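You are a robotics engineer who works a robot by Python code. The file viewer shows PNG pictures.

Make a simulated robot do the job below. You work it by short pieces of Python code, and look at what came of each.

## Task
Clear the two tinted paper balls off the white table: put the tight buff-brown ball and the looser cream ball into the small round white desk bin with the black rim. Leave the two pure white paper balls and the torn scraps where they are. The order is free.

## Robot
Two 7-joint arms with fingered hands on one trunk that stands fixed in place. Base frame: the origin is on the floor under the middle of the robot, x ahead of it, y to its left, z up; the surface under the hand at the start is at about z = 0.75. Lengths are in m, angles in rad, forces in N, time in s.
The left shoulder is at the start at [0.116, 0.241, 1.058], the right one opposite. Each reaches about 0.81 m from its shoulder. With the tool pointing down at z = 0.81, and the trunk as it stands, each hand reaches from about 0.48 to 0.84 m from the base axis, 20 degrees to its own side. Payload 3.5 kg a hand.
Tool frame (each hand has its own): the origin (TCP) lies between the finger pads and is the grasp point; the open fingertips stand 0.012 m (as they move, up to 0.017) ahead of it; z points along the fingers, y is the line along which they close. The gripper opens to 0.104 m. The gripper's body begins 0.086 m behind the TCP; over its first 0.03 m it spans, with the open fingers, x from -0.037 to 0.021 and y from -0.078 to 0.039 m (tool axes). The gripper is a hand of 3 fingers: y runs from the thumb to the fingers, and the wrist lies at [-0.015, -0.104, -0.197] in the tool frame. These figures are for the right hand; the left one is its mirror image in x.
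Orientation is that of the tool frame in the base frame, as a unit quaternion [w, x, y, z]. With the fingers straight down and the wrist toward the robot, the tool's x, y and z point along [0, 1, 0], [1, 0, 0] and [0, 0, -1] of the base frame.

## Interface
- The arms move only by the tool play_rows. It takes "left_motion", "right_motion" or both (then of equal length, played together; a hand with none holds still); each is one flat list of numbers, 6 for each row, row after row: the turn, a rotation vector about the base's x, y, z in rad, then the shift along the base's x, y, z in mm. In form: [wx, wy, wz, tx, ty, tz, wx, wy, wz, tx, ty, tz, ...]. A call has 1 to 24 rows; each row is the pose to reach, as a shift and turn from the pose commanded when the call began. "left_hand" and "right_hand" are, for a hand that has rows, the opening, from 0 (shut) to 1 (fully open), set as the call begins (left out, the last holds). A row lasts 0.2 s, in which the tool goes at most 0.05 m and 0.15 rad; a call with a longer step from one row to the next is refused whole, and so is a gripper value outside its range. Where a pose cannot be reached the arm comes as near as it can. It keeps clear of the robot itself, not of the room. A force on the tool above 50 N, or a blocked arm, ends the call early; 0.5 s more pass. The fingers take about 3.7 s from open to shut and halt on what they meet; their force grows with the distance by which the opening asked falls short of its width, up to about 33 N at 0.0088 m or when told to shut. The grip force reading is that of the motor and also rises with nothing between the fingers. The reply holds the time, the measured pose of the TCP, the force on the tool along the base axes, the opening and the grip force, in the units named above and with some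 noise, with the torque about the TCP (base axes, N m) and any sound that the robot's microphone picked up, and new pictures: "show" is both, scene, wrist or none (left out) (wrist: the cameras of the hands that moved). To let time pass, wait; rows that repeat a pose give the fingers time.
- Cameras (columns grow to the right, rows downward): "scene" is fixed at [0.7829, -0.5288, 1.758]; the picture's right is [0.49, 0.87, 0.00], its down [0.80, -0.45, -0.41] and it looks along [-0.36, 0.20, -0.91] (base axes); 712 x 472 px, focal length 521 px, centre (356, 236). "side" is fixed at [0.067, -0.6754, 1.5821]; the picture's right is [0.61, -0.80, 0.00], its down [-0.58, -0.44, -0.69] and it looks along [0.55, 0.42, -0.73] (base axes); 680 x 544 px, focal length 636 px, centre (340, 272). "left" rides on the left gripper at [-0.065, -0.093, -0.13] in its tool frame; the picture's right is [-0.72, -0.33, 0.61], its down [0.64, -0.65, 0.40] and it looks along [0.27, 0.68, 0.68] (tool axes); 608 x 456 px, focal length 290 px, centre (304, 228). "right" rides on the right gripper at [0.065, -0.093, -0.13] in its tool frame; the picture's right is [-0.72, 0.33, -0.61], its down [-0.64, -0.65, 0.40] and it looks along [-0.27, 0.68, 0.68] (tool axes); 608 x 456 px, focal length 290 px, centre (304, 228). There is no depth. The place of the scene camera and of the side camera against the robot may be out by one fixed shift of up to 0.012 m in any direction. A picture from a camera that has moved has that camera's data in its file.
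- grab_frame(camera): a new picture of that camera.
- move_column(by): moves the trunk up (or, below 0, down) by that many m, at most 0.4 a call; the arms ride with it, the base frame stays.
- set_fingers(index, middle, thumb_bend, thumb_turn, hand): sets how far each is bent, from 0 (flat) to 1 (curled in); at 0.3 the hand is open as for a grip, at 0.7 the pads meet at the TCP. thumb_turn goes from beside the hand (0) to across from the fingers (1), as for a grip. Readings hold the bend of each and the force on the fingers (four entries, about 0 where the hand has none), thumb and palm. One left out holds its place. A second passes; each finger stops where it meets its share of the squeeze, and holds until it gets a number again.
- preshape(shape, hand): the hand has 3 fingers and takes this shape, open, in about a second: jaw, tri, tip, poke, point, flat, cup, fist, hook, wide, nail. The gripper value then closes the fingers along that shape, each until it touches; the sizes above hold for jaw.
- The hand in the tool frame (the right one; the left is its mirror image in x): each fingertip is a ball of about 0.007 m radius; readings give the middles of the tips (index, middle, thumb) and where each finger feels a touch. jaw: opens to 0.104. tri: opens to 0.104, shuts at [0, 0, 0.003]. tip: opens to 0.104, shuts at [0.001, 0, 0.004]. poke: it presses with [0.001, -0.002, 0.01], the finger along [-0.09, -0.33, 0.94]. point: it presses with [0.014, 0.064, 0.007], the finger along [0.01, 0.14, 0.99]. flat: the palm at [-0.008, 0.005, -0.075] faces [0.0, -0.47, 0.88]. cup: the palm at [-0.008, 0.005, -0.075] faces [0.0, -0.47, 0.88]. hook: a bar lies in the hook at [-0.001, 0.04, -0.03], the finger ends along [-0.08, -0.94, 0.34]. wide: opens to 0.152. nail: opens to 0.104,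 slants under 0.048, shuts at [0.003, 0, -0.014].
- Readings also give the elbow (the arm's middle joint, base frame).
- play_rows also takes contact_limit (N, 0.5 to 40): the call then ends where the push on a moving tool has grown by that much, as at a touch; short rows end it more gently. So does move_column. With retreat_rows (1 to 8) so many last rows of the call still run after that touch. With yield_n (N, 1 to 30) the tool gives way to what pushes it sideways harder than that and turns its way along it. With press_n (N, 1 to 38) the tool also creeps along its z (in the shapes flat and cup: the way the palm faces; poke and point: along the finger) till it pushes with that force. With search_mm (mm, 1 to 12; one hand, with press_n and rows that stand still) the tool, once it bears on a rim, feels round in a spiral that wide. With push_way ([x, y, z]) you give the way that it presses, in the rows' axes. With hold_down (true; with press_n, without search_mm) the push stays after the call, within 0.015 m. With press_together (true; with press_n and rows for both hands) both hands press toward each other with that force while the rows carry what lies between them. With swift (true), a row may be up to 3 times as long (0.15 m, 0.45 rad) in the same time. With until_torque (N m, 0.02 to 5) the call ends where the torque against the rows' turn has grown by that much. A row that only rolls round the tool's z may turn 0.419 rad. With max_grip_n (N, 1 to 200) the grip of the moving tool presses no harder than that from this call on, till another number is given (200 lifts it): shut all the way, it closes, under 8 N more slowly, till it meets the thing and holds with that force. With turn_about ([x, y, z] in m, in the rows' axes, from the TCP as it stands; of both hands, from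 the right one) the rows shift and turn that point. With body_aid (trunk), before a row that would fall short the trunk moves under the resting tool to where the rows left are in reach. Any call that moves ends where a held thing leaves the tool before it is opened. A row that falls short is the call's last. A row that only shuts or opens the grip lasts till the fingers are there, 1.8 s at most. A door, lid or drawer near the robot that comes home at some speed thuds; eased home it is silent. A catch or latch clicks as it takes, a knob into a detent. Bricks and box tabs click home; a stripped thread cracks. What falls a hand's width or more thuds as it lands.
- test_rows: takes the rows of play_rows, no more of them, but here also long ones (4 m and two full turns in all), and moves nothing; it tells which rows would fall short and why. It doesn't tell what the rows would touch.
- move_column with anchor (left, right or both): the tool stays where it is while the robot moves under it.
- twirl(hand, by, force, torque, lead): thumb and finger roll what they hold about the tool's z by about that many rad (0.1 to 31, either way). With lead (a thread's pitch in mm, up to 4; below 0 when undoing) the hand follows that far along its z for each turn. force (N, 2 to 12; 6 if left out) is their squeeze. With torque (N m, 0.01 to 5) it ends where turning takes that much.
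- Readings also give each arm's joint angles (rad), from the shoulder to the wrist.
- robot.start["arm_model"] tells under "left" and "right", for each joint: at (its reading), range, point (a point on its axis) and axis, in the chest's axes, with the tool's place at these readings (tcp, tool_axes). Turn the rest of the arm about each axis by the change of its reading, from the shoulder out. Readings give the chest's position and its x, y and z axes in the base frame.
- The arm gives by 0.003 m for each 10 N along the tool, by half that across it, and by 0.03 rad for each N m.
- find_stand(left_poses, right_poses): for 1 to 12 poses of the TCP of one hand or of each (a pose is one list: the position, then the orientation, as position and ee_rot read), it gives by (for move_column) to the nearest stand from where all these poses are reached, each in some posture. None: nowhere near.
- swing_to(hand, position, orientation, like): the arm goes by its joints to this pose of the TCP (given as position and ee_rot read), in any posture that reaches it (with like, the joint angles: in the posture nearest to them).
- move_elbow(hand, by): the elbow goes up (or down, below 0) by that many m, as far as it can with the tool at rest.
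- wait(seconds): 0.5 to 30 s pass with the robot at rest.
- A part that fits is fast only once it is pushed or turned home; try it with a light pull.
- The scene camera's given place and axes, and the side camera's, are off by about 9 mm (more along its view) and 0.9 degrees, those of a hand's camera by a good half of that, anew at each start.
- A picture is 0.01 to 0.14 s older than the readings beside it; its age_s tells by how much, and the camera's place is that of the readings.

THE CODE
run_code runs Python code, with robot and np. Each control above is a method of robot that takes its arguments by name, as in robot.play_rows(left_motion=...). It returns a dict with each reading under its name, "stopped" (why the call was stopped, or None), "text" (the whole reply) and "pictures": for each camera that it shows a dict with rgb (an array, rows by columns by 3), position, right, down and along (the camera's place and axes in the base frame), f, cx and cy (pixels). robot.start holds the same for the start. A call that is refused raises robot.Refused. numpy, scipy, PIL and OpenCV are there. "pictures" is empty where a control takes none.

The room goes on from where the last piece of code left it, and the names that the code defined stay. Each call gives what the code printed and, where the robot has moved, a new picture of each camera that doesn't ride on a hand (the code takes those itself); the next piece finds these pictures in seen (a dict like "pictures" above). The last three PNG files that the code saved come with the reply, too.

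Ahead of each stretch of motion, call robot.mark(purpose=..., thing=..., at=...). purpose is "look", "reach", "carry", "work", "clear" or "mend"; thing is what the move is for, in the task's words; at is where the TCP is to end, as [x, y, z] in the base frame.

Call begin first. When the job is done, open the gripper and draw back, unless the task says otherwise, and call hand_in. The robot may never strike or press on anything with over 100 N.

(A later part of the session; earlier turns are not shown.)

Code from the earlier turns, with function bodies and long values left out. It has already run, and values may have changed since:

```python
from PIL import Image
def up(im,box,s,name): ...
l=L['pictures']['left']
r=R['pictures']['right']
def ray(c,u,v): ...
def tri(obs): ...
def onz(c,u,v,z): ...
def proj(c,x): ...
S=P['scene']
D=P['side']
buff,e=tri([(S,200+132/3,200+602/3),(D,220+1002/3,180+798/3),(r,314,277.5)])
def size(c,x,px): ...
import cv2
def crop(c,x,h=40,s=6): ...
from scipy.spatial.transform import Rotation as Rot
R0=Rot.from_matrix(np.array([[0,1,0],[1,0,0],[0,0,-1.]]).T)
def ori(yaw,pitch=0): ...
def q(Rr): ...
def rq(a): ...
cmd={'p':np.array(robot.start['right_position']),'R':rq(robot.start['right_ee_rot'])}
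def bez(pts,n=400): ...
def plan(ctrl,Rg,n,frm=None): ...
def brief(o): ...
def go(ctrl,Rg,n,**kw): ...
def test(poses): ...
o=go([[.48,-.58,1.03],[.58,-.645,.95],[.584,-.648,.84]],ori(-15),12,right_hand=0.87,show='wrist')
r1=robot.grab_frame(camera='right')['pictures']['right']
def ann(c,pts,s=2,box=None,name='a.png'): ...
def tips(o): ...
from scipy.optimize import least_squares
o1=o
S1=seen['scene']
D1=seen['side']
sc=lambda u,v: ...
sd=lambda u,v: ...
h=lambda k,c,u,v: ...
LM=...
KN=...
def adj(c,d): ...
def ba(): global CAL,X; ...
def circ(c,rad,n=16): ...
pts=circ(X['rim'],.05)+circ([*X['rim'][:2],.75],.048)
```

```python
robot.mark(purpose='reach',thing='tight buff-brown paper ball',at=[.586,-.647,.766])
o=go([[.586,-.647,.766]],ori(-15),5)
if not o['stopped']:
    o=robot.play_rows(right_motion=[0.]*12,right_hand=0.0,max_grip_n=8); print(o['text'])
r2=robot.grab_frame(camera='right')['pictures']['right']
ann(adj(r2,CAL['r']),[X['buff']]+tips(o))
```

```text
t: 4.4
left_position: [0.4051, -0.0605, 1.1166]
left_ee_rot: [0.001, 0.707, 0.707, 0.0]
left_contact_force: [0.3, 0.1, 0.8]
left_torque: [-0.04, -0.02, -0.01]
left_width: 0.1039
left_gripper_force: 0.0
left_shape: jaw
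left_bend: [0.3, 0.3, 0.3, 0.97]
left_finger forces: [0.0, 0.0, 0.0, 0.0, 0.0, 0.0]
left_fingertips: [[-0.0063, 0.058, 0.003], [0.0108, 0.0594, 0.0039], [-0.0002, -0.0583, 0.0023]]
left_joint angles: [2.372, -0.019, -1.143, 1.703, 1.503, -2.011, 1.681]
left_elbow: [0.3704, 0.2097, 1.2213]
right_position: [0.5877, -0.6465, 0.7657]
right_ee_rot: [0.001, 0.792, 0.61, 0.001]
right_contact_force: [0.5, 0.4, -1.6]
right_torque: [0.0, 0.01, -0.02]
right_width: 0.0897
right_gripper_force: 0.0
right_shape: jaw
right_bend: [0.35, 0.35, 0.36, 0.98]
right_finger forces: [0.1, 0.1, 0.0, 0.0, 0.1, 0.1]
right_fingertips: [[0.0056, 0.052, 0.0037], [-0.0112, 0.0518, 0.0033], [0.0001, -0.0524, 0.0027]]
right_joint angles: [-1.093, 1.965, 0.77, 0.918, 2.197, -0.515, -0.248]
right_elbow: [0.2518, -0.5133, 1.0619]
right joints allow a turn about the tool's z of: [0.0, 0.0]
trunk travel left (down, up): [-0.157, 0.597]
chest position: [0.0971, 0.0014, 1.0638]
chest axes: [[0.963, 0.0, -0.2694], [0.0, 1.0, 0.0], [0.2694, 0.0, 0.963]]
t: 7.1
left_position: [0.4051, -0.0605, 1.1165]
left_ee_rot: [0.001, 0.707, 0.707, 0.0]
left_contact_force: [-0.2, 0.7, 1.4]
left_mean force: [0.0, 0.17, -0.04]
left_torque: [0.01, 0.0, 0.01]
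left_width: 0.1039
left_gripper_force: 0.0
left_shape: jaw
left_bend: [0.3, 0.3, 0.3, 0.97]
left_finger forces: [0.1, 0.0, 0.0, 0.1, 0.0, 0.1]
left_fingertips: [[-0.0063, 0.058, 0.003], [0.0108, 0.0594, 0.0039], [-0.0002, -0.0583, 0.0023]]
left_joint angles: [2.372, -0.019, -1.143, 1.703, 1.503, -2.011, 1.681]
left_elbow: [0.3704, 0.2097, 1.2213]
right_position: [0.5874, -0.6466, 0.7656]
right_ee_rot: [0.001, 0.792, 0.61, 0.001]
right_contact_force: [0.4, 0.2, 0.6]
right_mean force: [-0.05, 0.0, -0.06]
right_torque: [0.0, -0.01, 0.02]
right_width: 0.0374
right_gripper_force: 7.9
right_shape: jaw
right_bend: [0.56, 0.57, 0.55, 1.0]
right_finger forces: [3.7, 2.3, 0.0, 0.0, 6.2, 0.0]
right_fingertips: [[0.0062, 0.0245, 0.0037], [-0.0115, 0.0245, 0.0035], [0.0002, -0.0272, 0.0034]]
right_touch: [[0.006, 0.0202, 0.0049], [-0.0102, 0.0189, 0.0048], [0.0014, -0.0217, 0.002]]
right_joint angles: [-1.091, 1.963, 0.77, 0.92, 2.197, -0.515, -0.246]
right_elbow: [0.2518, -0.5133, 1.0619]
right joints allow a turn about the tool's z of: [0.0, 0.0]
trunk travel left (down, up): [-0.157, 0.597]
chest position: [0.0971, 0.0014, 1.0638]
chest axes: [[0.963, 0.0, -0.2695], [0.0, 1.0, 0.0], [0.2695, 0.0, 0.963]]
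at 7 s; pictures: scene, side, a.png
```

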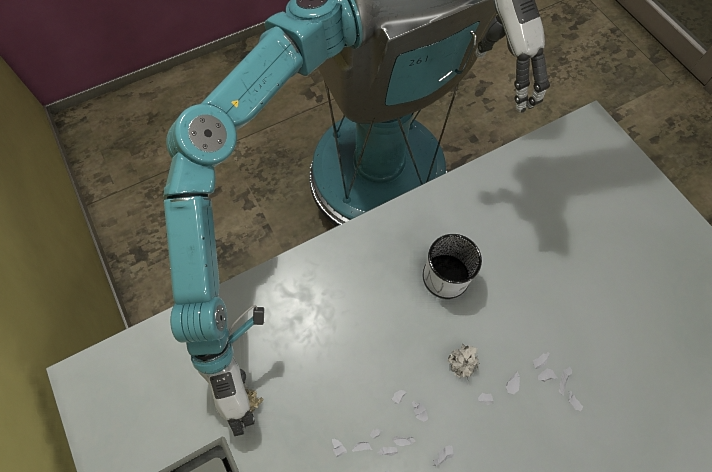

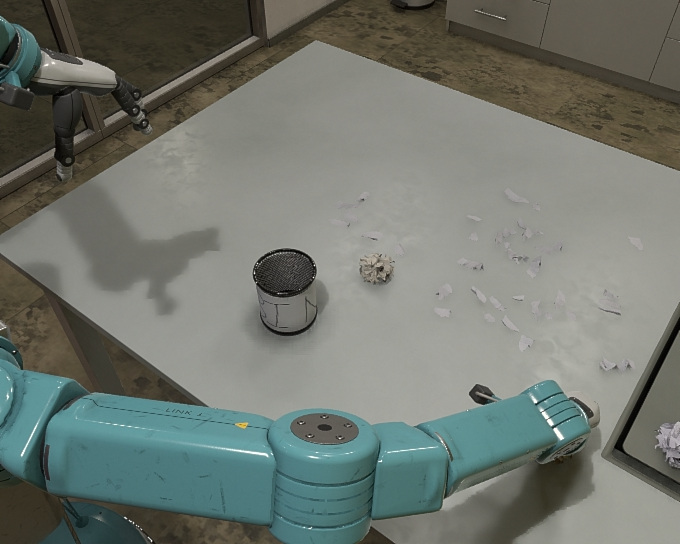

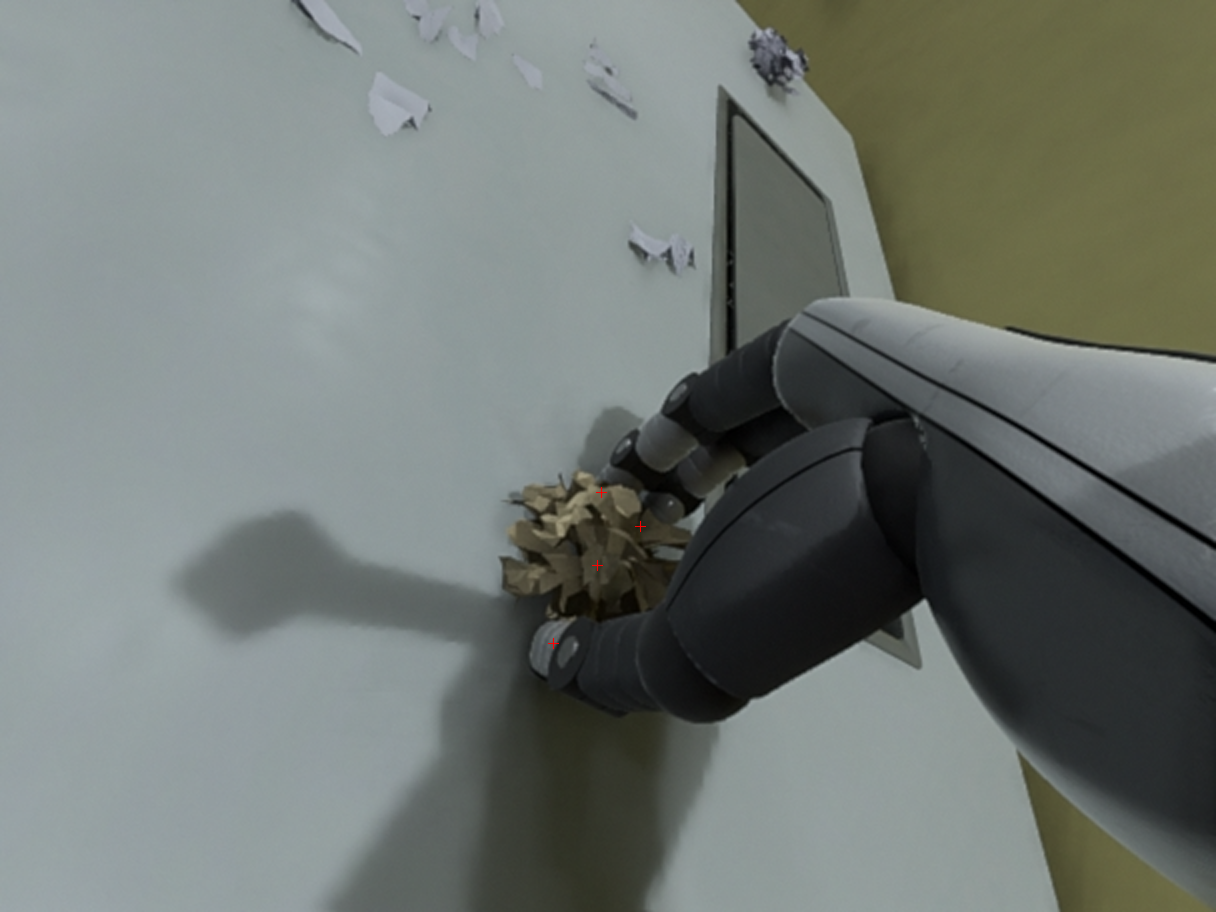

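```python
def go(ctrl,Rg,n,**kw):
    rows,ps,st=plan(ctrl,Rg,n); assert st<0.05,st
    m=[float(x) for x in rows.ravel()]
    t=robot.test_rows(right_motion=m)['text']; assert t.startswith('every row'),t
    o=robot.play_rows(right_motion=m,**kw)
    if o['stopped']: cmd['p']=np.array(o['right_position']);cmd['R']=rq(o['right_ee_rot'])
    else: cmd['p']=ps[-1];cmd['R']=Rg
    show(o); return o
def show(o): print('stopped',o['stopped']);print('\n'.join(x for x in o['text'].split('\n') if not x.startswith(('left_','chest','trunk'))))
ctrl=[[.586,-.647,.92],[.57,-.5,.93],[.557,-.21,.95],[.557,-.188,.89]]
rows,ps,st=plan(ctrl,ori(0),17);print(ps.round(3),st)
assert all(p[2]>.9 for p in ps if -.29<p[1]<-.21)
robot.mark(purpose='carry',thing='tight buff-brown paper ball to the desk bin',at=[.557,-.188,.84])
o=go(ctrl,ori(0),17)
r3=robot.grab_frame(camera='right')['pictures']['right']
ann(adj(r3,CAL['r']),circ(X['rim'],.048)+tips(o))
```

```text
[[ 0.586 -0.646  0.781]
 [ 0.586 -0.643  0.802]
 [ 0.585 -0.635  0.828]
 [ 0.583 -0.617  0.854]
 [ 0.581 -0.59   0.877]
 [ 0.578 -0.555  0.895]
 [ 0.575 -0.516  0.908]
 [ 0.572 -0.474  0.917]
 [ 0.57  -0.432  0.922]
 [ 0.567 -0.39   0.926]
 [ 0.565 -0.349  0.927]
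 [ 0.562 -0.31   0.926]
 [ 0.561 -0.274  0.923]
 [ 0.559 -0.242  0.919]
 [ 0.558 -0.216  0.911]
 [ 0.557 -0.197  0.902]
 [ 0.557 -0.188  0.89 ]] 0.04294671417942453
stopped None
t: 10.9
right_position: [0.5539, -0.1897, 0.8902]
right_ee_rot: [0.001, 0.708, 0.706, 0.001]
right_contact_force: [-0.4, -0.1, -0.2]
right_torque: [-0.01, 0.01, 0.01]
right_width: 0.0339
right_gripper_force: 8.1
right_shape: jaw
right_bend: [0.59, 0.59, 0.56, 1.0]
right_finger forces: [3.3, 2.8, 0.0, 0.0, 5.9, 0.0]
right_fingertips: [[0.0048, 0.0224, 0.0032], [-0.0111, 0.0216, 0.0036], [0.0004, -0.0234, 0.0019]]
right_touch: [[0.0048, 0.0168, 0.0049], [-0.0118, 0.0175, 0.0045], [0.0014, -0.019, 0.001]]
right_joint angles: [-0.649, 2.398, 0.888, 2.108, 1.176, -1.0, 1.485]
right_elbow: [0.3159, -0.4273, 1.1851]
right joints allow a turn about the tool's z of: [0.873, -2.269]
at 11 s; pictures: scene, side, a.png
```

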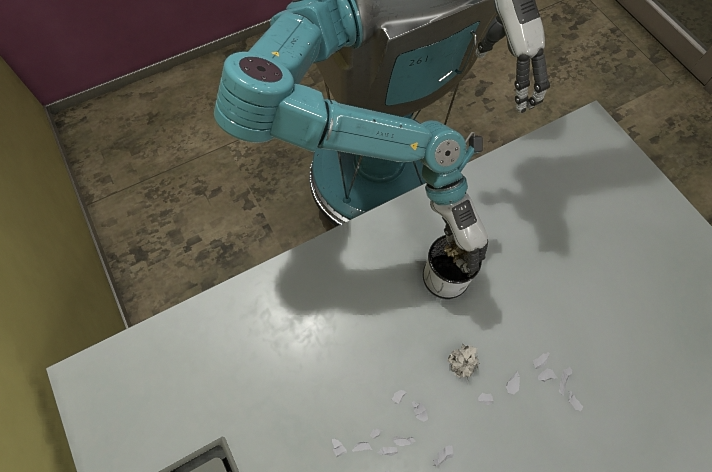

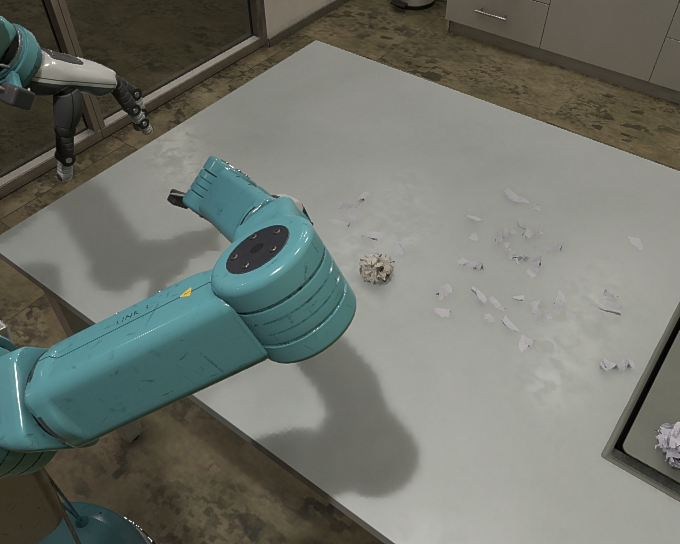

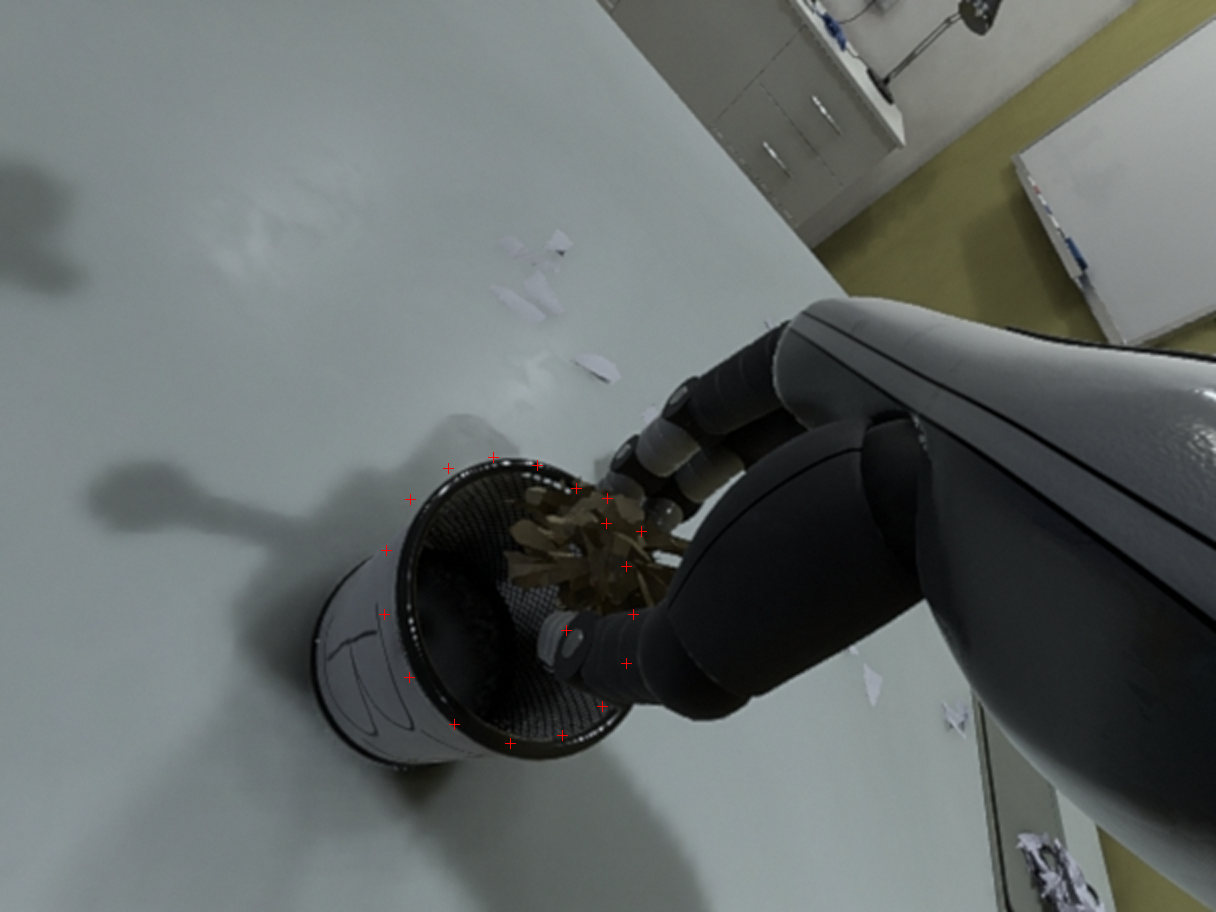

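```python
o3=o
rimpts=[(r3,'r',[(500,466),(535,467),(570,481),(460,481),(425,516),(409,560),(406,610),(418,660),(445,705),(485,737),(540,751),(585,742),(620,715)]),
 (r,'r',[(98,90),(110,68),(140,62),(190,73),(240,104),(277,150),(266,179),(225,188),(170,174),(120,135)]),
 (l,'l',[(833,412),(848,372),(880,349),(920,341),(960,355),(976,385),(963,425),(925,451),(885,458),(848,445)])]
def f(x):
    res=[]
    for c,k,pp in rimpts:
        cc=adj(c,CAL[k]); cur=np.array([proj(cc,p) for p in circ(x[:3],x[3],720)])
        res+=[np.linalg.norm(cur-np.array(p)/2,axis=1).min() for p in pp]
    return res
s=least_squares(f,[.555,-.19,.85,.048],diff_step=1e-3);print(s.x,np.round(s.fun,1))
LM['s3'].append(h('r',r3,598,367));LM['s2'].append(h('r',r3,873,685)) if False else None
ba()
ann(adj(r3,CAL['r']),circ(s.x[:3],s.x[3])+circ([*s.x[:2],.749],.048),3,(130,200,400,420))
up(seen['scene']['rgb'],(400,190,510,310),6,'b.png')
```

```text
[ 0.55474406 -0.19213295  0.85378635  0.04642946] [0.2 0.6 0.5 0.7 0.8 1.6 1.4 0.8 0.2 0.1 0.4 1.4 2.  0.6 0.6 0.  0.8 2.1
 0.1 1.  1.4 1.6 0.6 3.4 1.5 0.4 2.2 4.1 3.7 0.7 1.  3.  4.6]
cost 6.852582779165254
S [ 0.001   0.0005  0.0073  0.0011 -0.0012 -0.012 ]
D [-0.0022  0.0027  0.0084 -0.0048 -0.0017  0.0035]
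l [ 0.0005  0.0003  0.0014 -0.0011  0.0016  0.0003]
r [-0.0012  0.0034  0.0003  0.002   0.0031 -0.0001]
buff [ 0.5853 -0.647   0.7666]
cream [ 0.7164 -0.2565  0.7657]
rim [ 0.5544 -0.1899  0.8503]
s1 [ 0.7366 -0.5335  0.7508]
s2 [ 0.7124 -0.3943  0.7492]
s3 [ 0.7946 -0.1948  0.7495]
s4 [ 0.7468 -0.4637  0.7518]
s5 [ 0.7557 -0.4956  0.7505]
s6 [ 1.0733 -0.5939  0.747 ]
tray [ 0.6219 -0.7052  0.7503]
at 11 s; pictures: a.png, b.png
```

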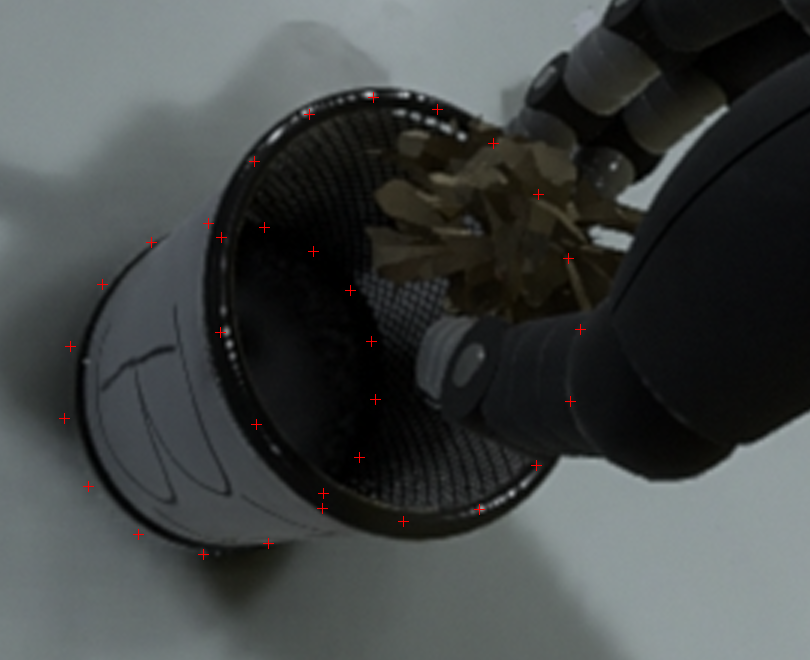

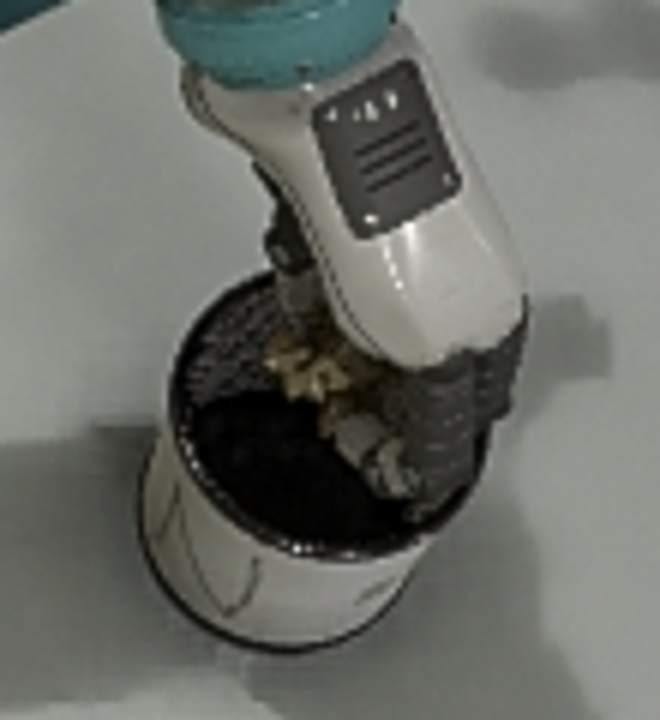

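```python
robot.mark(purpose='carry',thing='tight buff-brown paper ball into the desk bin',at=[.555,-.191,.865])
o=go([[.5575,-.189,.865]],ori(0),3)
if not o['stopped']:
    robot.mark(purpose='clear',thing='tight buff-brown paper ball',at=[.555,-.191,.865])
    o=robot.play_rows(right_motion=[0.]*6,right_hand=0.54); show(o)
r4=robot.grab_frame(camera='right')['pictures']['right']
ann(adj(r4,CAL['r']),tips(o))
```

```text
stopped None
t: 11.9
right_position: [0.5555, -0.1889, 0.8646]
right_ee_rot: [0.001, 0.708, 0.706, 0.001]
right_contact_force: [0.1, -0.5, -0.3]
right_torque: [-0.02, 0.0, 0.03]
right_width: 0.0339
right_gripper_force: 8.2
right_shape: jaw
right_bend: [0.59, 0.59, 0.56, 1.0]
right_finger forces: [3.2, 2.8, 0.0, 0.0, 6.0, 0.0]
right_fingertips: [[0.0048, 0.0224, 0.0032], [-0.0111, 0.0216, 0.0036], [0.0004, -0.0234, 0.0019]]
right_touch: [[0.0052, 0.0175, 0.0052], [-0.0112, 0.0173, 0.0048], [0.0009, -0.0185, 0.0006]]
right_joint angles: [-0.707, 2.41, 0.862, 2.108, 1.091, -0.977, 1.545]
right_elbow: [0.3241, -0.4257, 1.1767]
right joints allow a turn about the tool's z of: [0.873, -0.698]
stopped None
t: 13.2
right_position: [0.5554, -0.189, 0.865]
right_ee_rot: [0.0, 0.708, 0.706, 0.001]
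right_contact_force: [-0.1, 0.4, 0.3]
right_mean force: [0.13, 0.02, 0.2]
right_torque: [-0.01, -0.01, 0.0]
right_width: 0.0536
right_gripper_force: 0.1
right_shape: jaw
right_bend: [0.49, 0.49, 0.51, 1.0]
right_finger forces: [0.0, 0.1, 0.1, 0.0, 0.0, 0.0]
right_fingertips: [[0.0056, 0.0344, 0.0042], [-0.0099, 0.035, 0.0043], [0.0, -0.0349, 0.0034]]
right_joint angles: [-0.707, 2.409, 0.862, 2.108, 1.091, -0.977, 1.545]
right_elbow: [0.3241, -0.4257, 1.1767]
right joints allow a turn about the tool's z of: [0.873, -0.698]
heard: thud
at 13 s; pictures: scene, side, a.png
```

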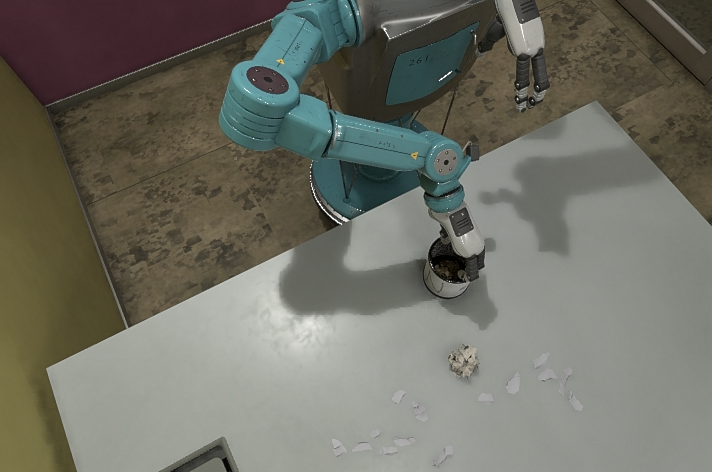

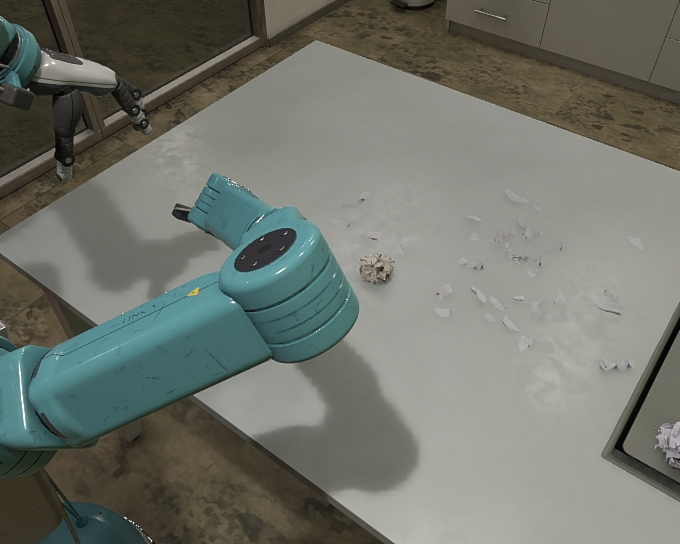

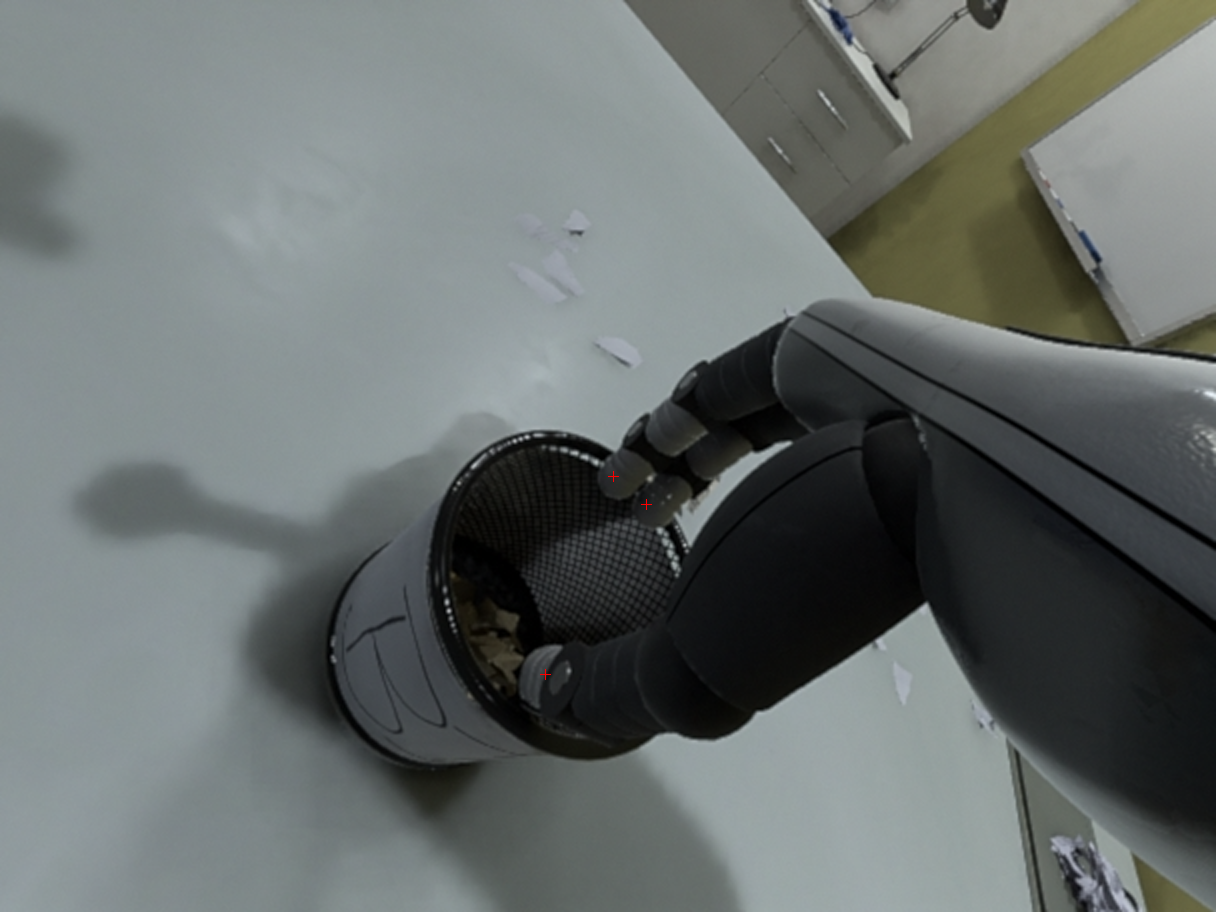

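```python
print('near scrap',[onz(adj(S,CAL['S']),200+u/3,200+v/3,.75).round(3) for u,v in [(835,598),(848,578),(877,584),(878,603)]])
ctrl=[[.5575,-.189,.925],[.70,-.25,.93],[.717,-.256,.90],[.717,-.256,.84]]
rows,ps,st=plan(ctrl,ori(-20),10);print(ps.round(3),st)
print(test([(p,ori(-20*(i+1)/10)) for i,p in enumerate(ps)]+[([.717,-.256,z],ori(-20)) for z in (.81,.79,.767)]))
```

```text
near scrap [array([ 0.787, -0.268,  0.75 ]), array([ 0.78 , -0.254,  0.75 ]), array([ 0.792, -0.24 ,  0.75 ]), array([ 0.802, -0.246,  0.75 ])]
[[ 0.56  -0.19   0.877]
 [ 0.572 -0.195  0.893]
 [ 0.593 -0.204  0.905]
 [ 0.619 -0.215  0.911]
 [ 0.648 -0.227  0.913]
 [ 0.677 -0.239  0.908]
 [ 0.7   -0.249  0.894]
 [ 0.713 -0.255  0.873]
 [ 0.717 -0.256  0.853]
 [ 0.717 -0.256  0.84 ]] 0.03135887593161788
right hand would fall short: row 11, 12, 13 (row 11: joint 1, 2 at its end (1 is at the shoulder); short by 0.019 m and 0.0 rad; another posture of the arm reaches the last pose; with body_aid the robot looks for a place from which the rows are in reach)
right fingertips at the last pose, as now bent (base frame): [[0.75, -0.263, 0.763], [0.746, -0.278, 0.763], [0.684, -0.244, 0.764]]
at 13 s; pictures: scene, side
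```

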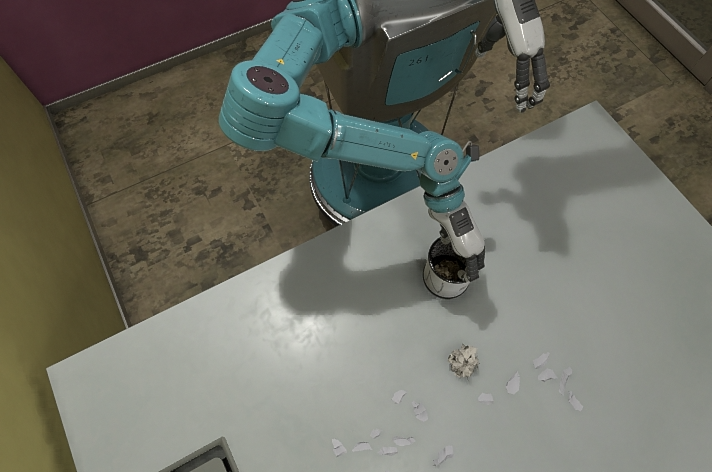

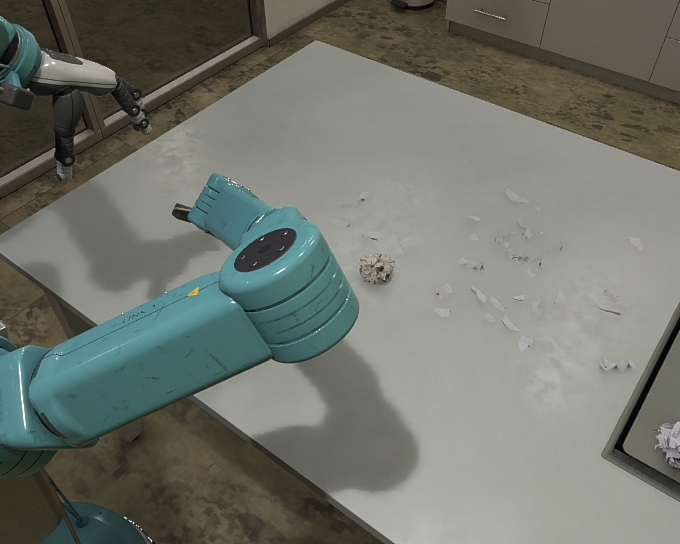

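```python
for y,pi in [(0,0),(0,-8),(-10,-8),(-15,-12),(15,0),(25,0),(15,-8),(30,-5)]:
    rows,ps,st=plan(ctrl,ori(y,pi),10)
    poses=[(p,Rot.from_rotvec(rw[:3])*cmd['R']) for p,rw in zip(ps,rows)]+[([.718,-.256,z],ori(y,pi)) for z in (.825,.81,.79,.775,.765)]
    print(y,pi,test(poses))
```

```text
0 0 right hand would fall short: row 15 (row 15: joint 1, 2 at its end (1 is at the shoulder); short by 0.008 m and 0.0 rad; another posture of the arm reaches the last pose; with body_aid the robot looks for a place from which the rows are in reach)
right fingertips at the last pose, as now bent (base frame): [[0.752, -0.251, 0.761], [0.753, -0.267, 0.761], [0.683, -0.256, 0.762]]
0 -8 every row is in reach
right fingertips at the last pose, as now bent (base frame): [[0.752, -0.251, 0.766], [0.753, -0.267, 0.766], [0.683, -0.256, 0.757]]
-10 -8 every row is in reach
right fingertips at the last pose, as now bent (base frame): [[0.752, -0.257, 0.766], [0.75, -0.273, 0.766], [0.684, -0.25, 0.757]]
-15 -12 right hand would fall short: row 15 (row 15: joint 1, 2 at its end (1 is at the shoulder); short by 0.008 m and 0.0 rad; another posture of the arm reaches the last pose; with body_aid the robot looks for a place from which the rows are in reach)
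right fingertips at the last pose, as now bent (base frame): [[0.752, -0.26, 0.768], [0.749, -0.276, 0.769], [0.685, -0.247, 0.755]]
15 0 every row is in reach
right fingertips at the last pose, as now bent (base frame): [[0.749, -0.242, 0.761], [0.754, -0.257, 0.761], [0.684, -0.265, 0.762]]
25 0 right hand would fall short: row 15 (row 15: joint 1, 2 at its end (1 is at the shoulder); short by 0.007 m and 0.0 rad; another posture of the arm reaches the last pose; with body_aid the robot looks for a place from which the rows are in reach)
right fingertips at the last pose, as now bent (base frame): [[0.746, -0.237, 0.761], [0.754, -0.251, 0.761], [0.686, -0.271, 0.762]]
15 -8 every row is in reach
right fingertips at the last pose, as now bent (base frame): [[0.749, -0.242, 0.766], [0.754, -0.257, 0.766], [0.684, -0.265, 0.757]]
30 -5 every row is in reach
right fingertips at the last pose, as now bent (base frame): [[0.745, -0.234, 0.764], [0.754, -0.248, 0.764], [0.688, -0.273, 0.759]]
at 13 s; pictures: scene, side
```

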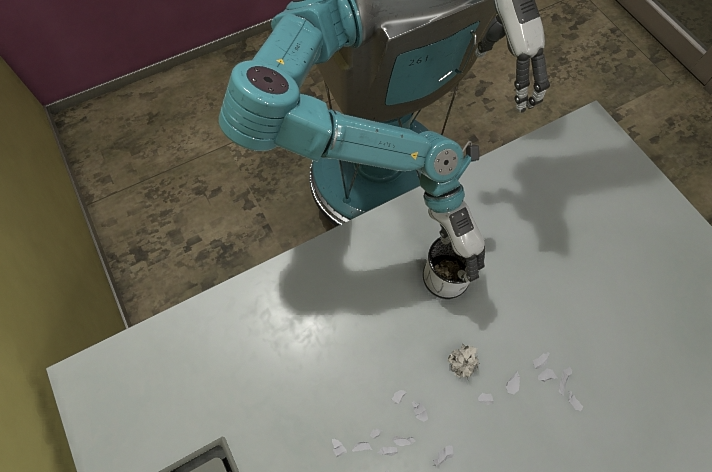

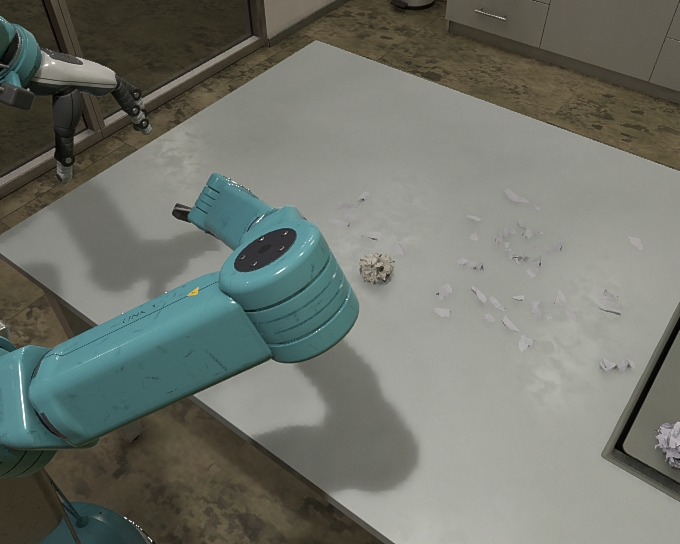

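```python
def ori(yaw,pitch=0,roll=0): return Rot.from_euler('ZYX',[yaw,pitch,roll],degrees=True)*R0
rimc=np.array([.555,-.192,.854])
for a in [(0,0,10),(0,0,15),(10,0,10),(10,-3,10),(15,-3,12),(10,0,15),(0,-4,12),(20,-3,8)]:
    Rg=ori(*a)
    rows,ps,st=plan(ctrl,Rg,10)
    poses=[(p,Rot.from_rotvec(rw[:3])*cmd['R']) for p,rw in zip(ps,rows)]+[([.718,-.256,z],Rg) for z in (.82,.80,.78,.765,.755,.745,.735,.725)]
    cam=np.array([.717,-.256,.767])+Rg.apply([.065,-.093,-.13])
    print(a,'cam gap',min(np.linalg.norm(cam-p) for p in circ(rimc,.047,90)).round(3),test(poses)[:150].split('\n')[0])
```

```text
(0, 0, 10) cam gap 0.058 right hand would fall short: row 17, 18 (row 17: joint 1, 2 at its end (1 is at the shoulder); short by 0.012 m and 0.0 rad; another posture of the ar
(0, 0, 15) cam gap 0.063 right hand would fall short: row 17, 18 (row 17: joint 1, 2 at its end (1 is at the shoulder); short by 0.01 m and 0.0 rad; another posture of the arm
(10, 0, 10) cam gap 0.059 right hand would fall short: row 16, 17, 18 (row 16: joint 1, 2 at its end (1 is at the shoulder); short by 0.011 m and 0.0 rad; another posture of th
(10, -3, 10) cam gap 0.052 right hand would fall short: row 17, 18 (row 17: joint 1, 2 at its end (1 is at the shoulder); short by 0.01 m and 0.0 rad; another posture of the arm
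(15, -3, 12) cam gap 0.058 right hand would fall short: row 16, 17, 18 (row 16: joint 1, 2 at its end (1 is at the shoulder); short by 0.01 m and 0.0 rad; another posture of the
(10, 0, 15) cam gap 0.066 right hand would fall short: row 15, 16, 17, 18 (row 15: joint 1, 2 at its end (1 is at the shoulder); short by 0.007 m and 0.0 rad; another posture o
(0, -4, 12) cam gap 0.05 right hand would fall short: row 18 (row 18: joint 1, 2 at its end (1 is at the shoulder); short by 0.009 m and 0.0 rad; another posture of the arm re
(20, -3, 8) cam gap 0.054 right hand would fall short: row 15, 16, 17, 18 (row 15: joint 1, 2 at its end (1 is at the shoulder); short by 0.005 m and 0.0 rad; another posture o
at 13 s; pictures: scene, side
```

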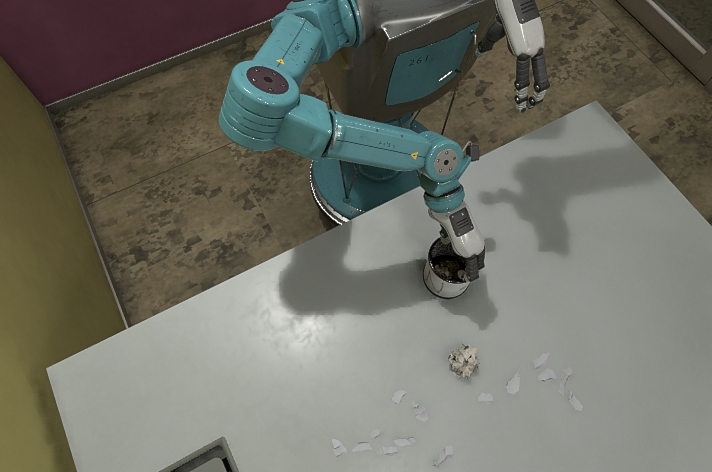

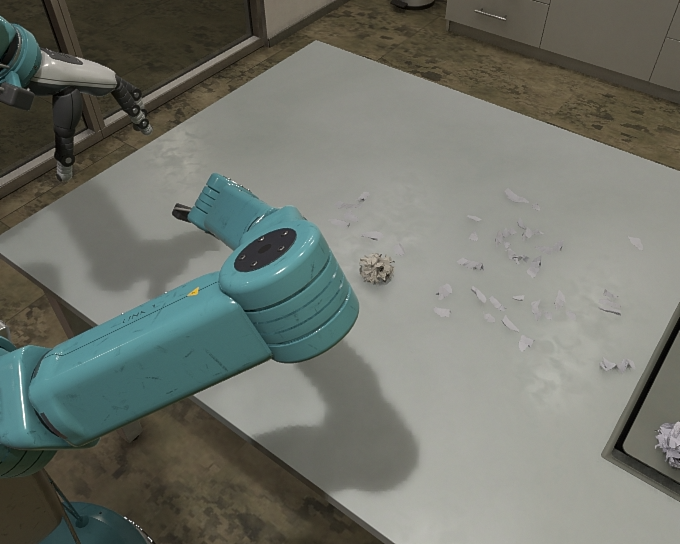

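```python
RC=ori(0,-2,11)
robot.mark(purpose='reach',thing='looser cream paper ball',at=[.717,-.256,.768])
o=go(ctrl,RC,10,right_hand=0.85)
r5=robot.grab_frame(camera='right')['pictures']['right']
ann(adj(r5,CAL['r']),[X['cream']]+tips(o))
```

```text
stopped None
t: 15.7
right_position: [0.7155, -0.2559, 0.8401]
right_ee_rot: [-0.059, 0.703, 0.705, 0.08]
right_contact_force: [0.3, 0.0, -0.2]
right_torque: [0.02, 0.05, 0.02]
right_width: 0.0867
right_gripper_force: 0.1
right_shape: jaw
right_bend: [0.36, 0.36, 0.37, 0.98]
right_finger forces: [0.0, 0.1, 0.0, 0.1, 0.1, 0.1]
right_fingertips: [[0.0059, 0.0516, 0.0041], [-0.0115, 0.0509, 0.0039], [-0.0004, -0.0529, 0.0033]]
right_joint angles: [-1.021, 2.452, 0.976, 1.309, 1.595, -0.576, 0.763]
right_elbow: [0.3587, -0.4137, 1.1102]
right joints allow a turn about the tool's z of: [0.698, -0.349]
at 16 s; pictures: scene, side, a.png
```

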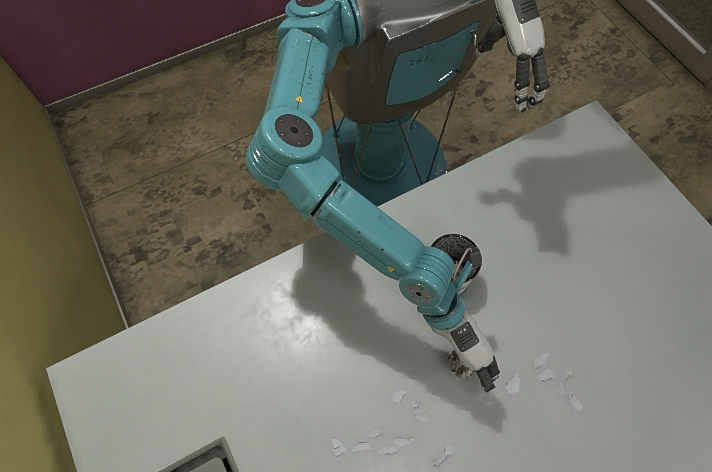

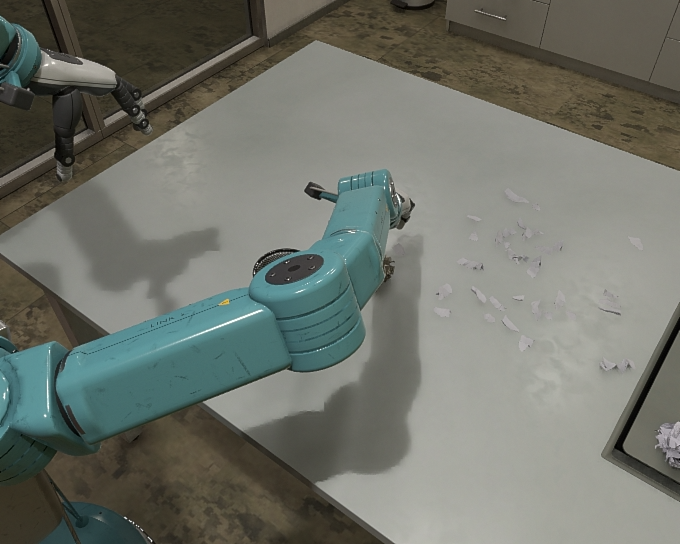

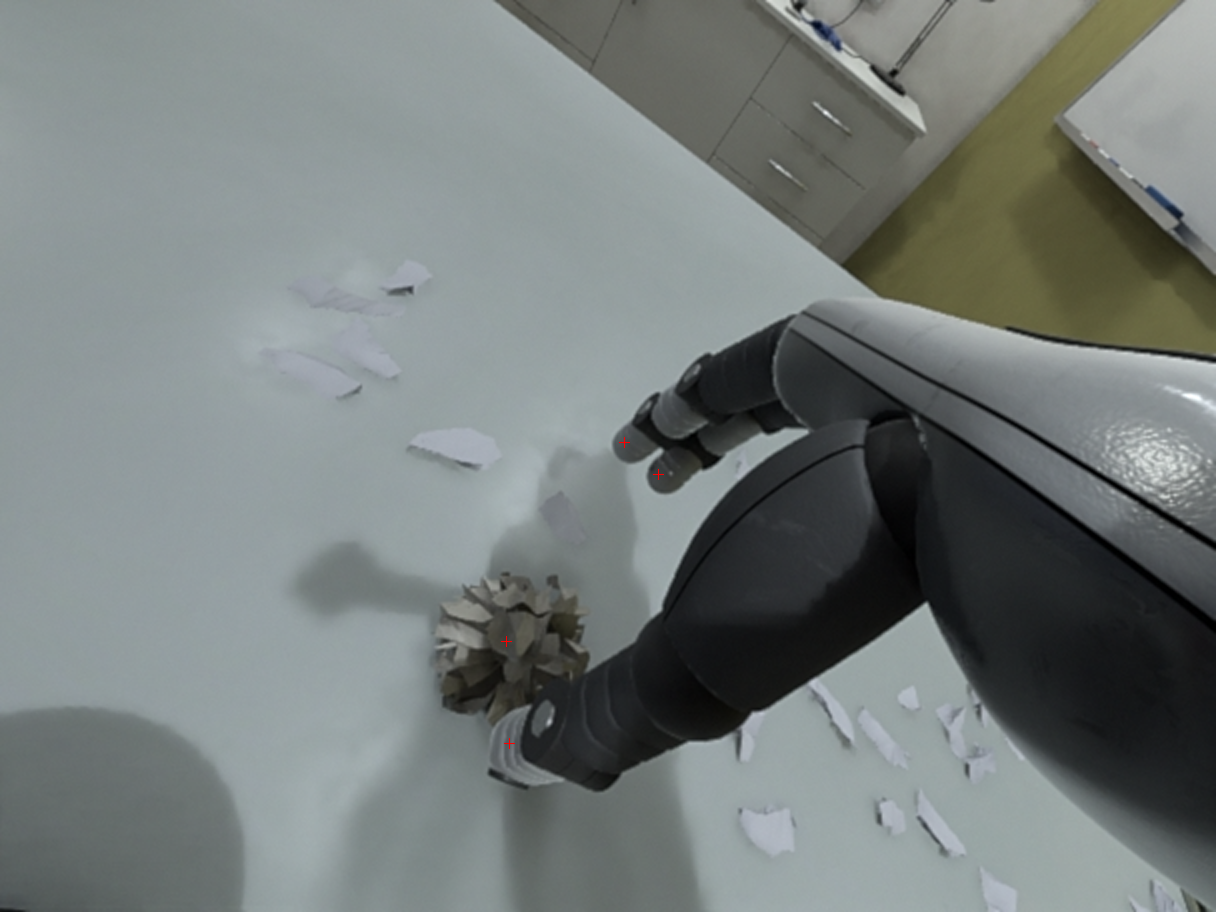

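```python
print(onz(adj(r5,CAL['r']),507,647,.767))
robot.mark(purpose='reach',thing='looser cream paper ball',at=[.716,-.255,.768])
o=go([[.716,-.255,.768]],RC,5)
if not o['stopped'] and np.linalg.norm(np.array(o['right_position'])-cmd['p'])<.006:
    o=robot.play_rows(right_motion=[0.]*12,right_hand=0.0,max_grip_n=8); show(o)
r6=robot.grab_frame(camera='right')['pictures']['right']
ann(adj(r6,CAL['r']),[X['cream']]+tips(o))
```

```text
[ 0.61800176 -0.49425143  0.767     ]
stopped None
t: 17.1
right_position: [0.7157, -0.2537, 0.768]
right_ee_rot: [-0.058, 0.703, 0.705, 0.079]
right_contact_force: [0.3, 0.2, -0.2]
right_torque: [0.01, 0.01, -0.01]
right_width: 0.0867
right_gripper_force: 0.0
right_shape: jaw
right_bend: [0.36, 0.36, 0.37, 0.98]
right_finger forces: [0.0, 0.0, 0.0, 0.1, 0.0, 0.0]
right_fingertips: [[0.0059, 0.0516, 0.0041], [-0.0115, 0.0509, 0.0039], [-0.0004, -0.0529, 0.0033]]
right_joint angles: [-1.159, 2.508, 0.923, 1.241, 1.503, -0.429, 0.85]
right_elbow: [0.3744, -0.4018, 1.077]
right joints allow a turn about the tool's z of: [0.349, 0.0]
stopped None
t: 22.6
right_position: [0.7156, -0.2539, 0.7682]
right_ee_rot: [-0.058, 0.703, 0.705, 0.079]
right_contact_force: [0.5, -0.2, -0.7]
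right_mean force: [0.08, -0.12, 0.02]
right_torque: [-0.01, -0.02, -0.04]
right_width: 0.0
right_gripper_force: 8.2
right_shape: jaw
right_bend: [0.7, 0.71, 0.7, 1.0]
right_finger forces: [0.0, 0.0, 0.0, 0.0, 0.0, 0.0]
right_fingertips: [[0.0056, 0.0011, 0.0036], [-0.0106, 0.004, 0.003], [-0.002, -0.0065, 0.0036]]
right_joint angles: [-1.159, 2.508, 0.923, 1.241, 1.503, -0.429, 0.852]
right_elbow: [0.3744, -0.4018, 1.077]
right joints allow a turn about the tool's z of: [0.349, 0.0]
at 23 s; pictures: scene, side, a.png
```

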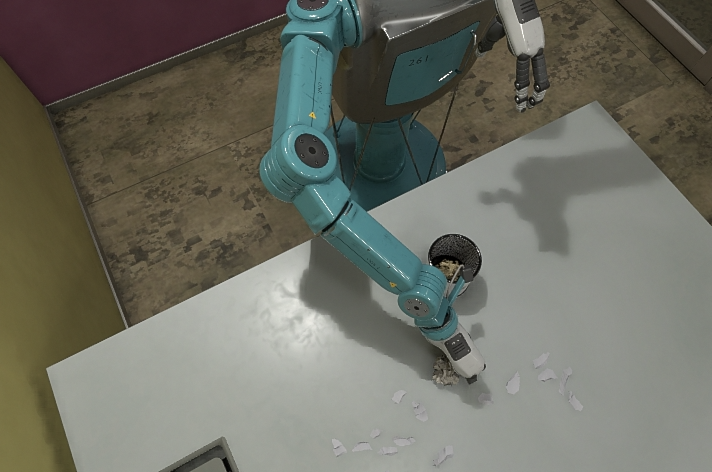

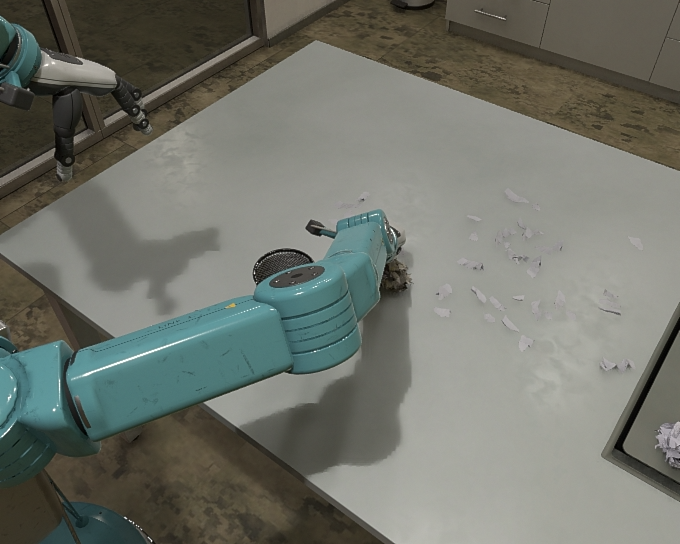

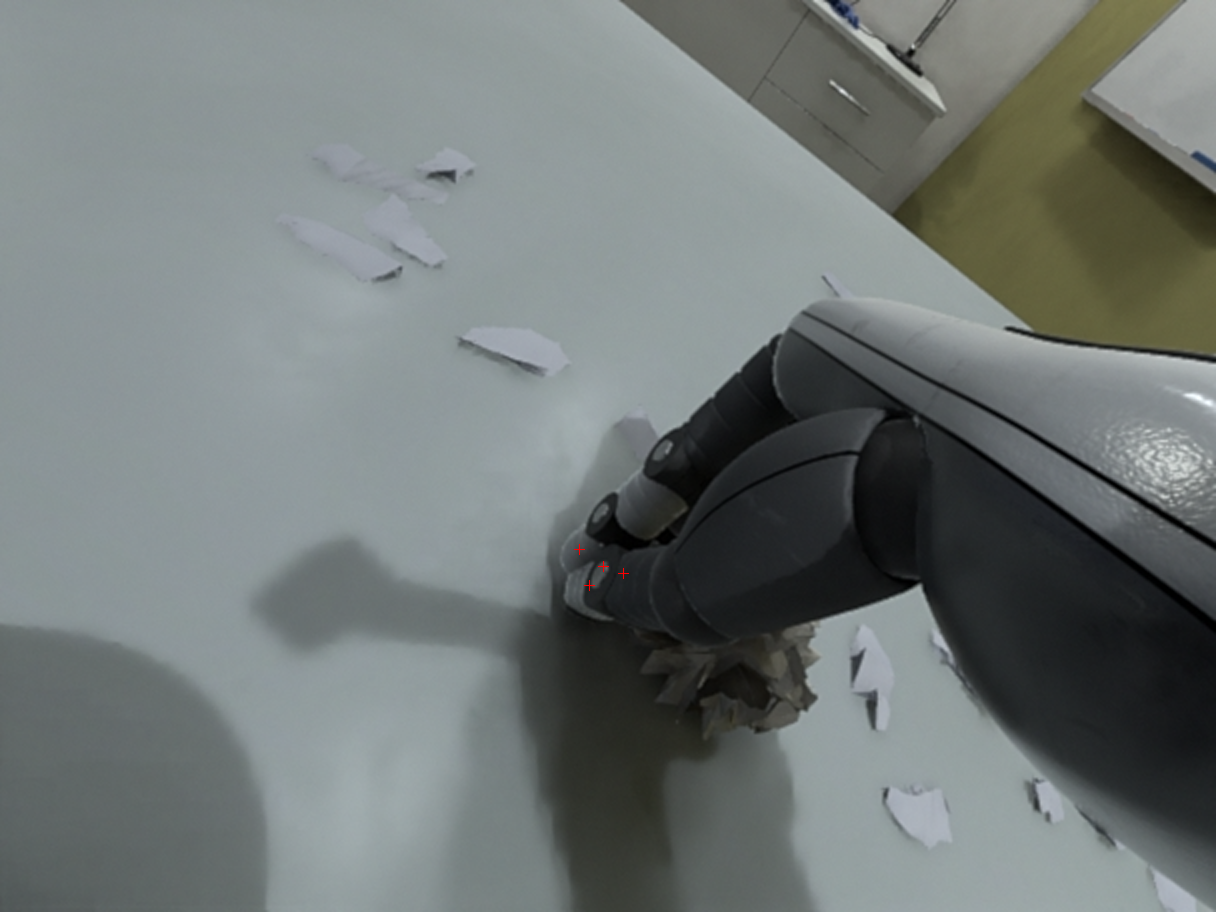

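```python
o6=o;S6=seen['scene'];D6=seen['side']
up(S6['rgb'],(410,320,510,410),8,'a.png');up(D6['rgb'],(350,220,440,310),8,'b.png')
i=np.clip(r6['rgb'].astype(float)*2,0,255).astype(np.uint8);up(i,(260,240,440,390),6,'c.png')
print('old',onz(adj(r5,CAL['r']),256,323.5,.767),onz(adj(r5,CAL['r']),256,323.5,.772))
```

```text
old [ 0.71513262 -0.25891633  0.767     ] [ 0.71278119 -0.25797982  0.772     ]
at 23 s; pictures: a.png, b.png, c.png
```

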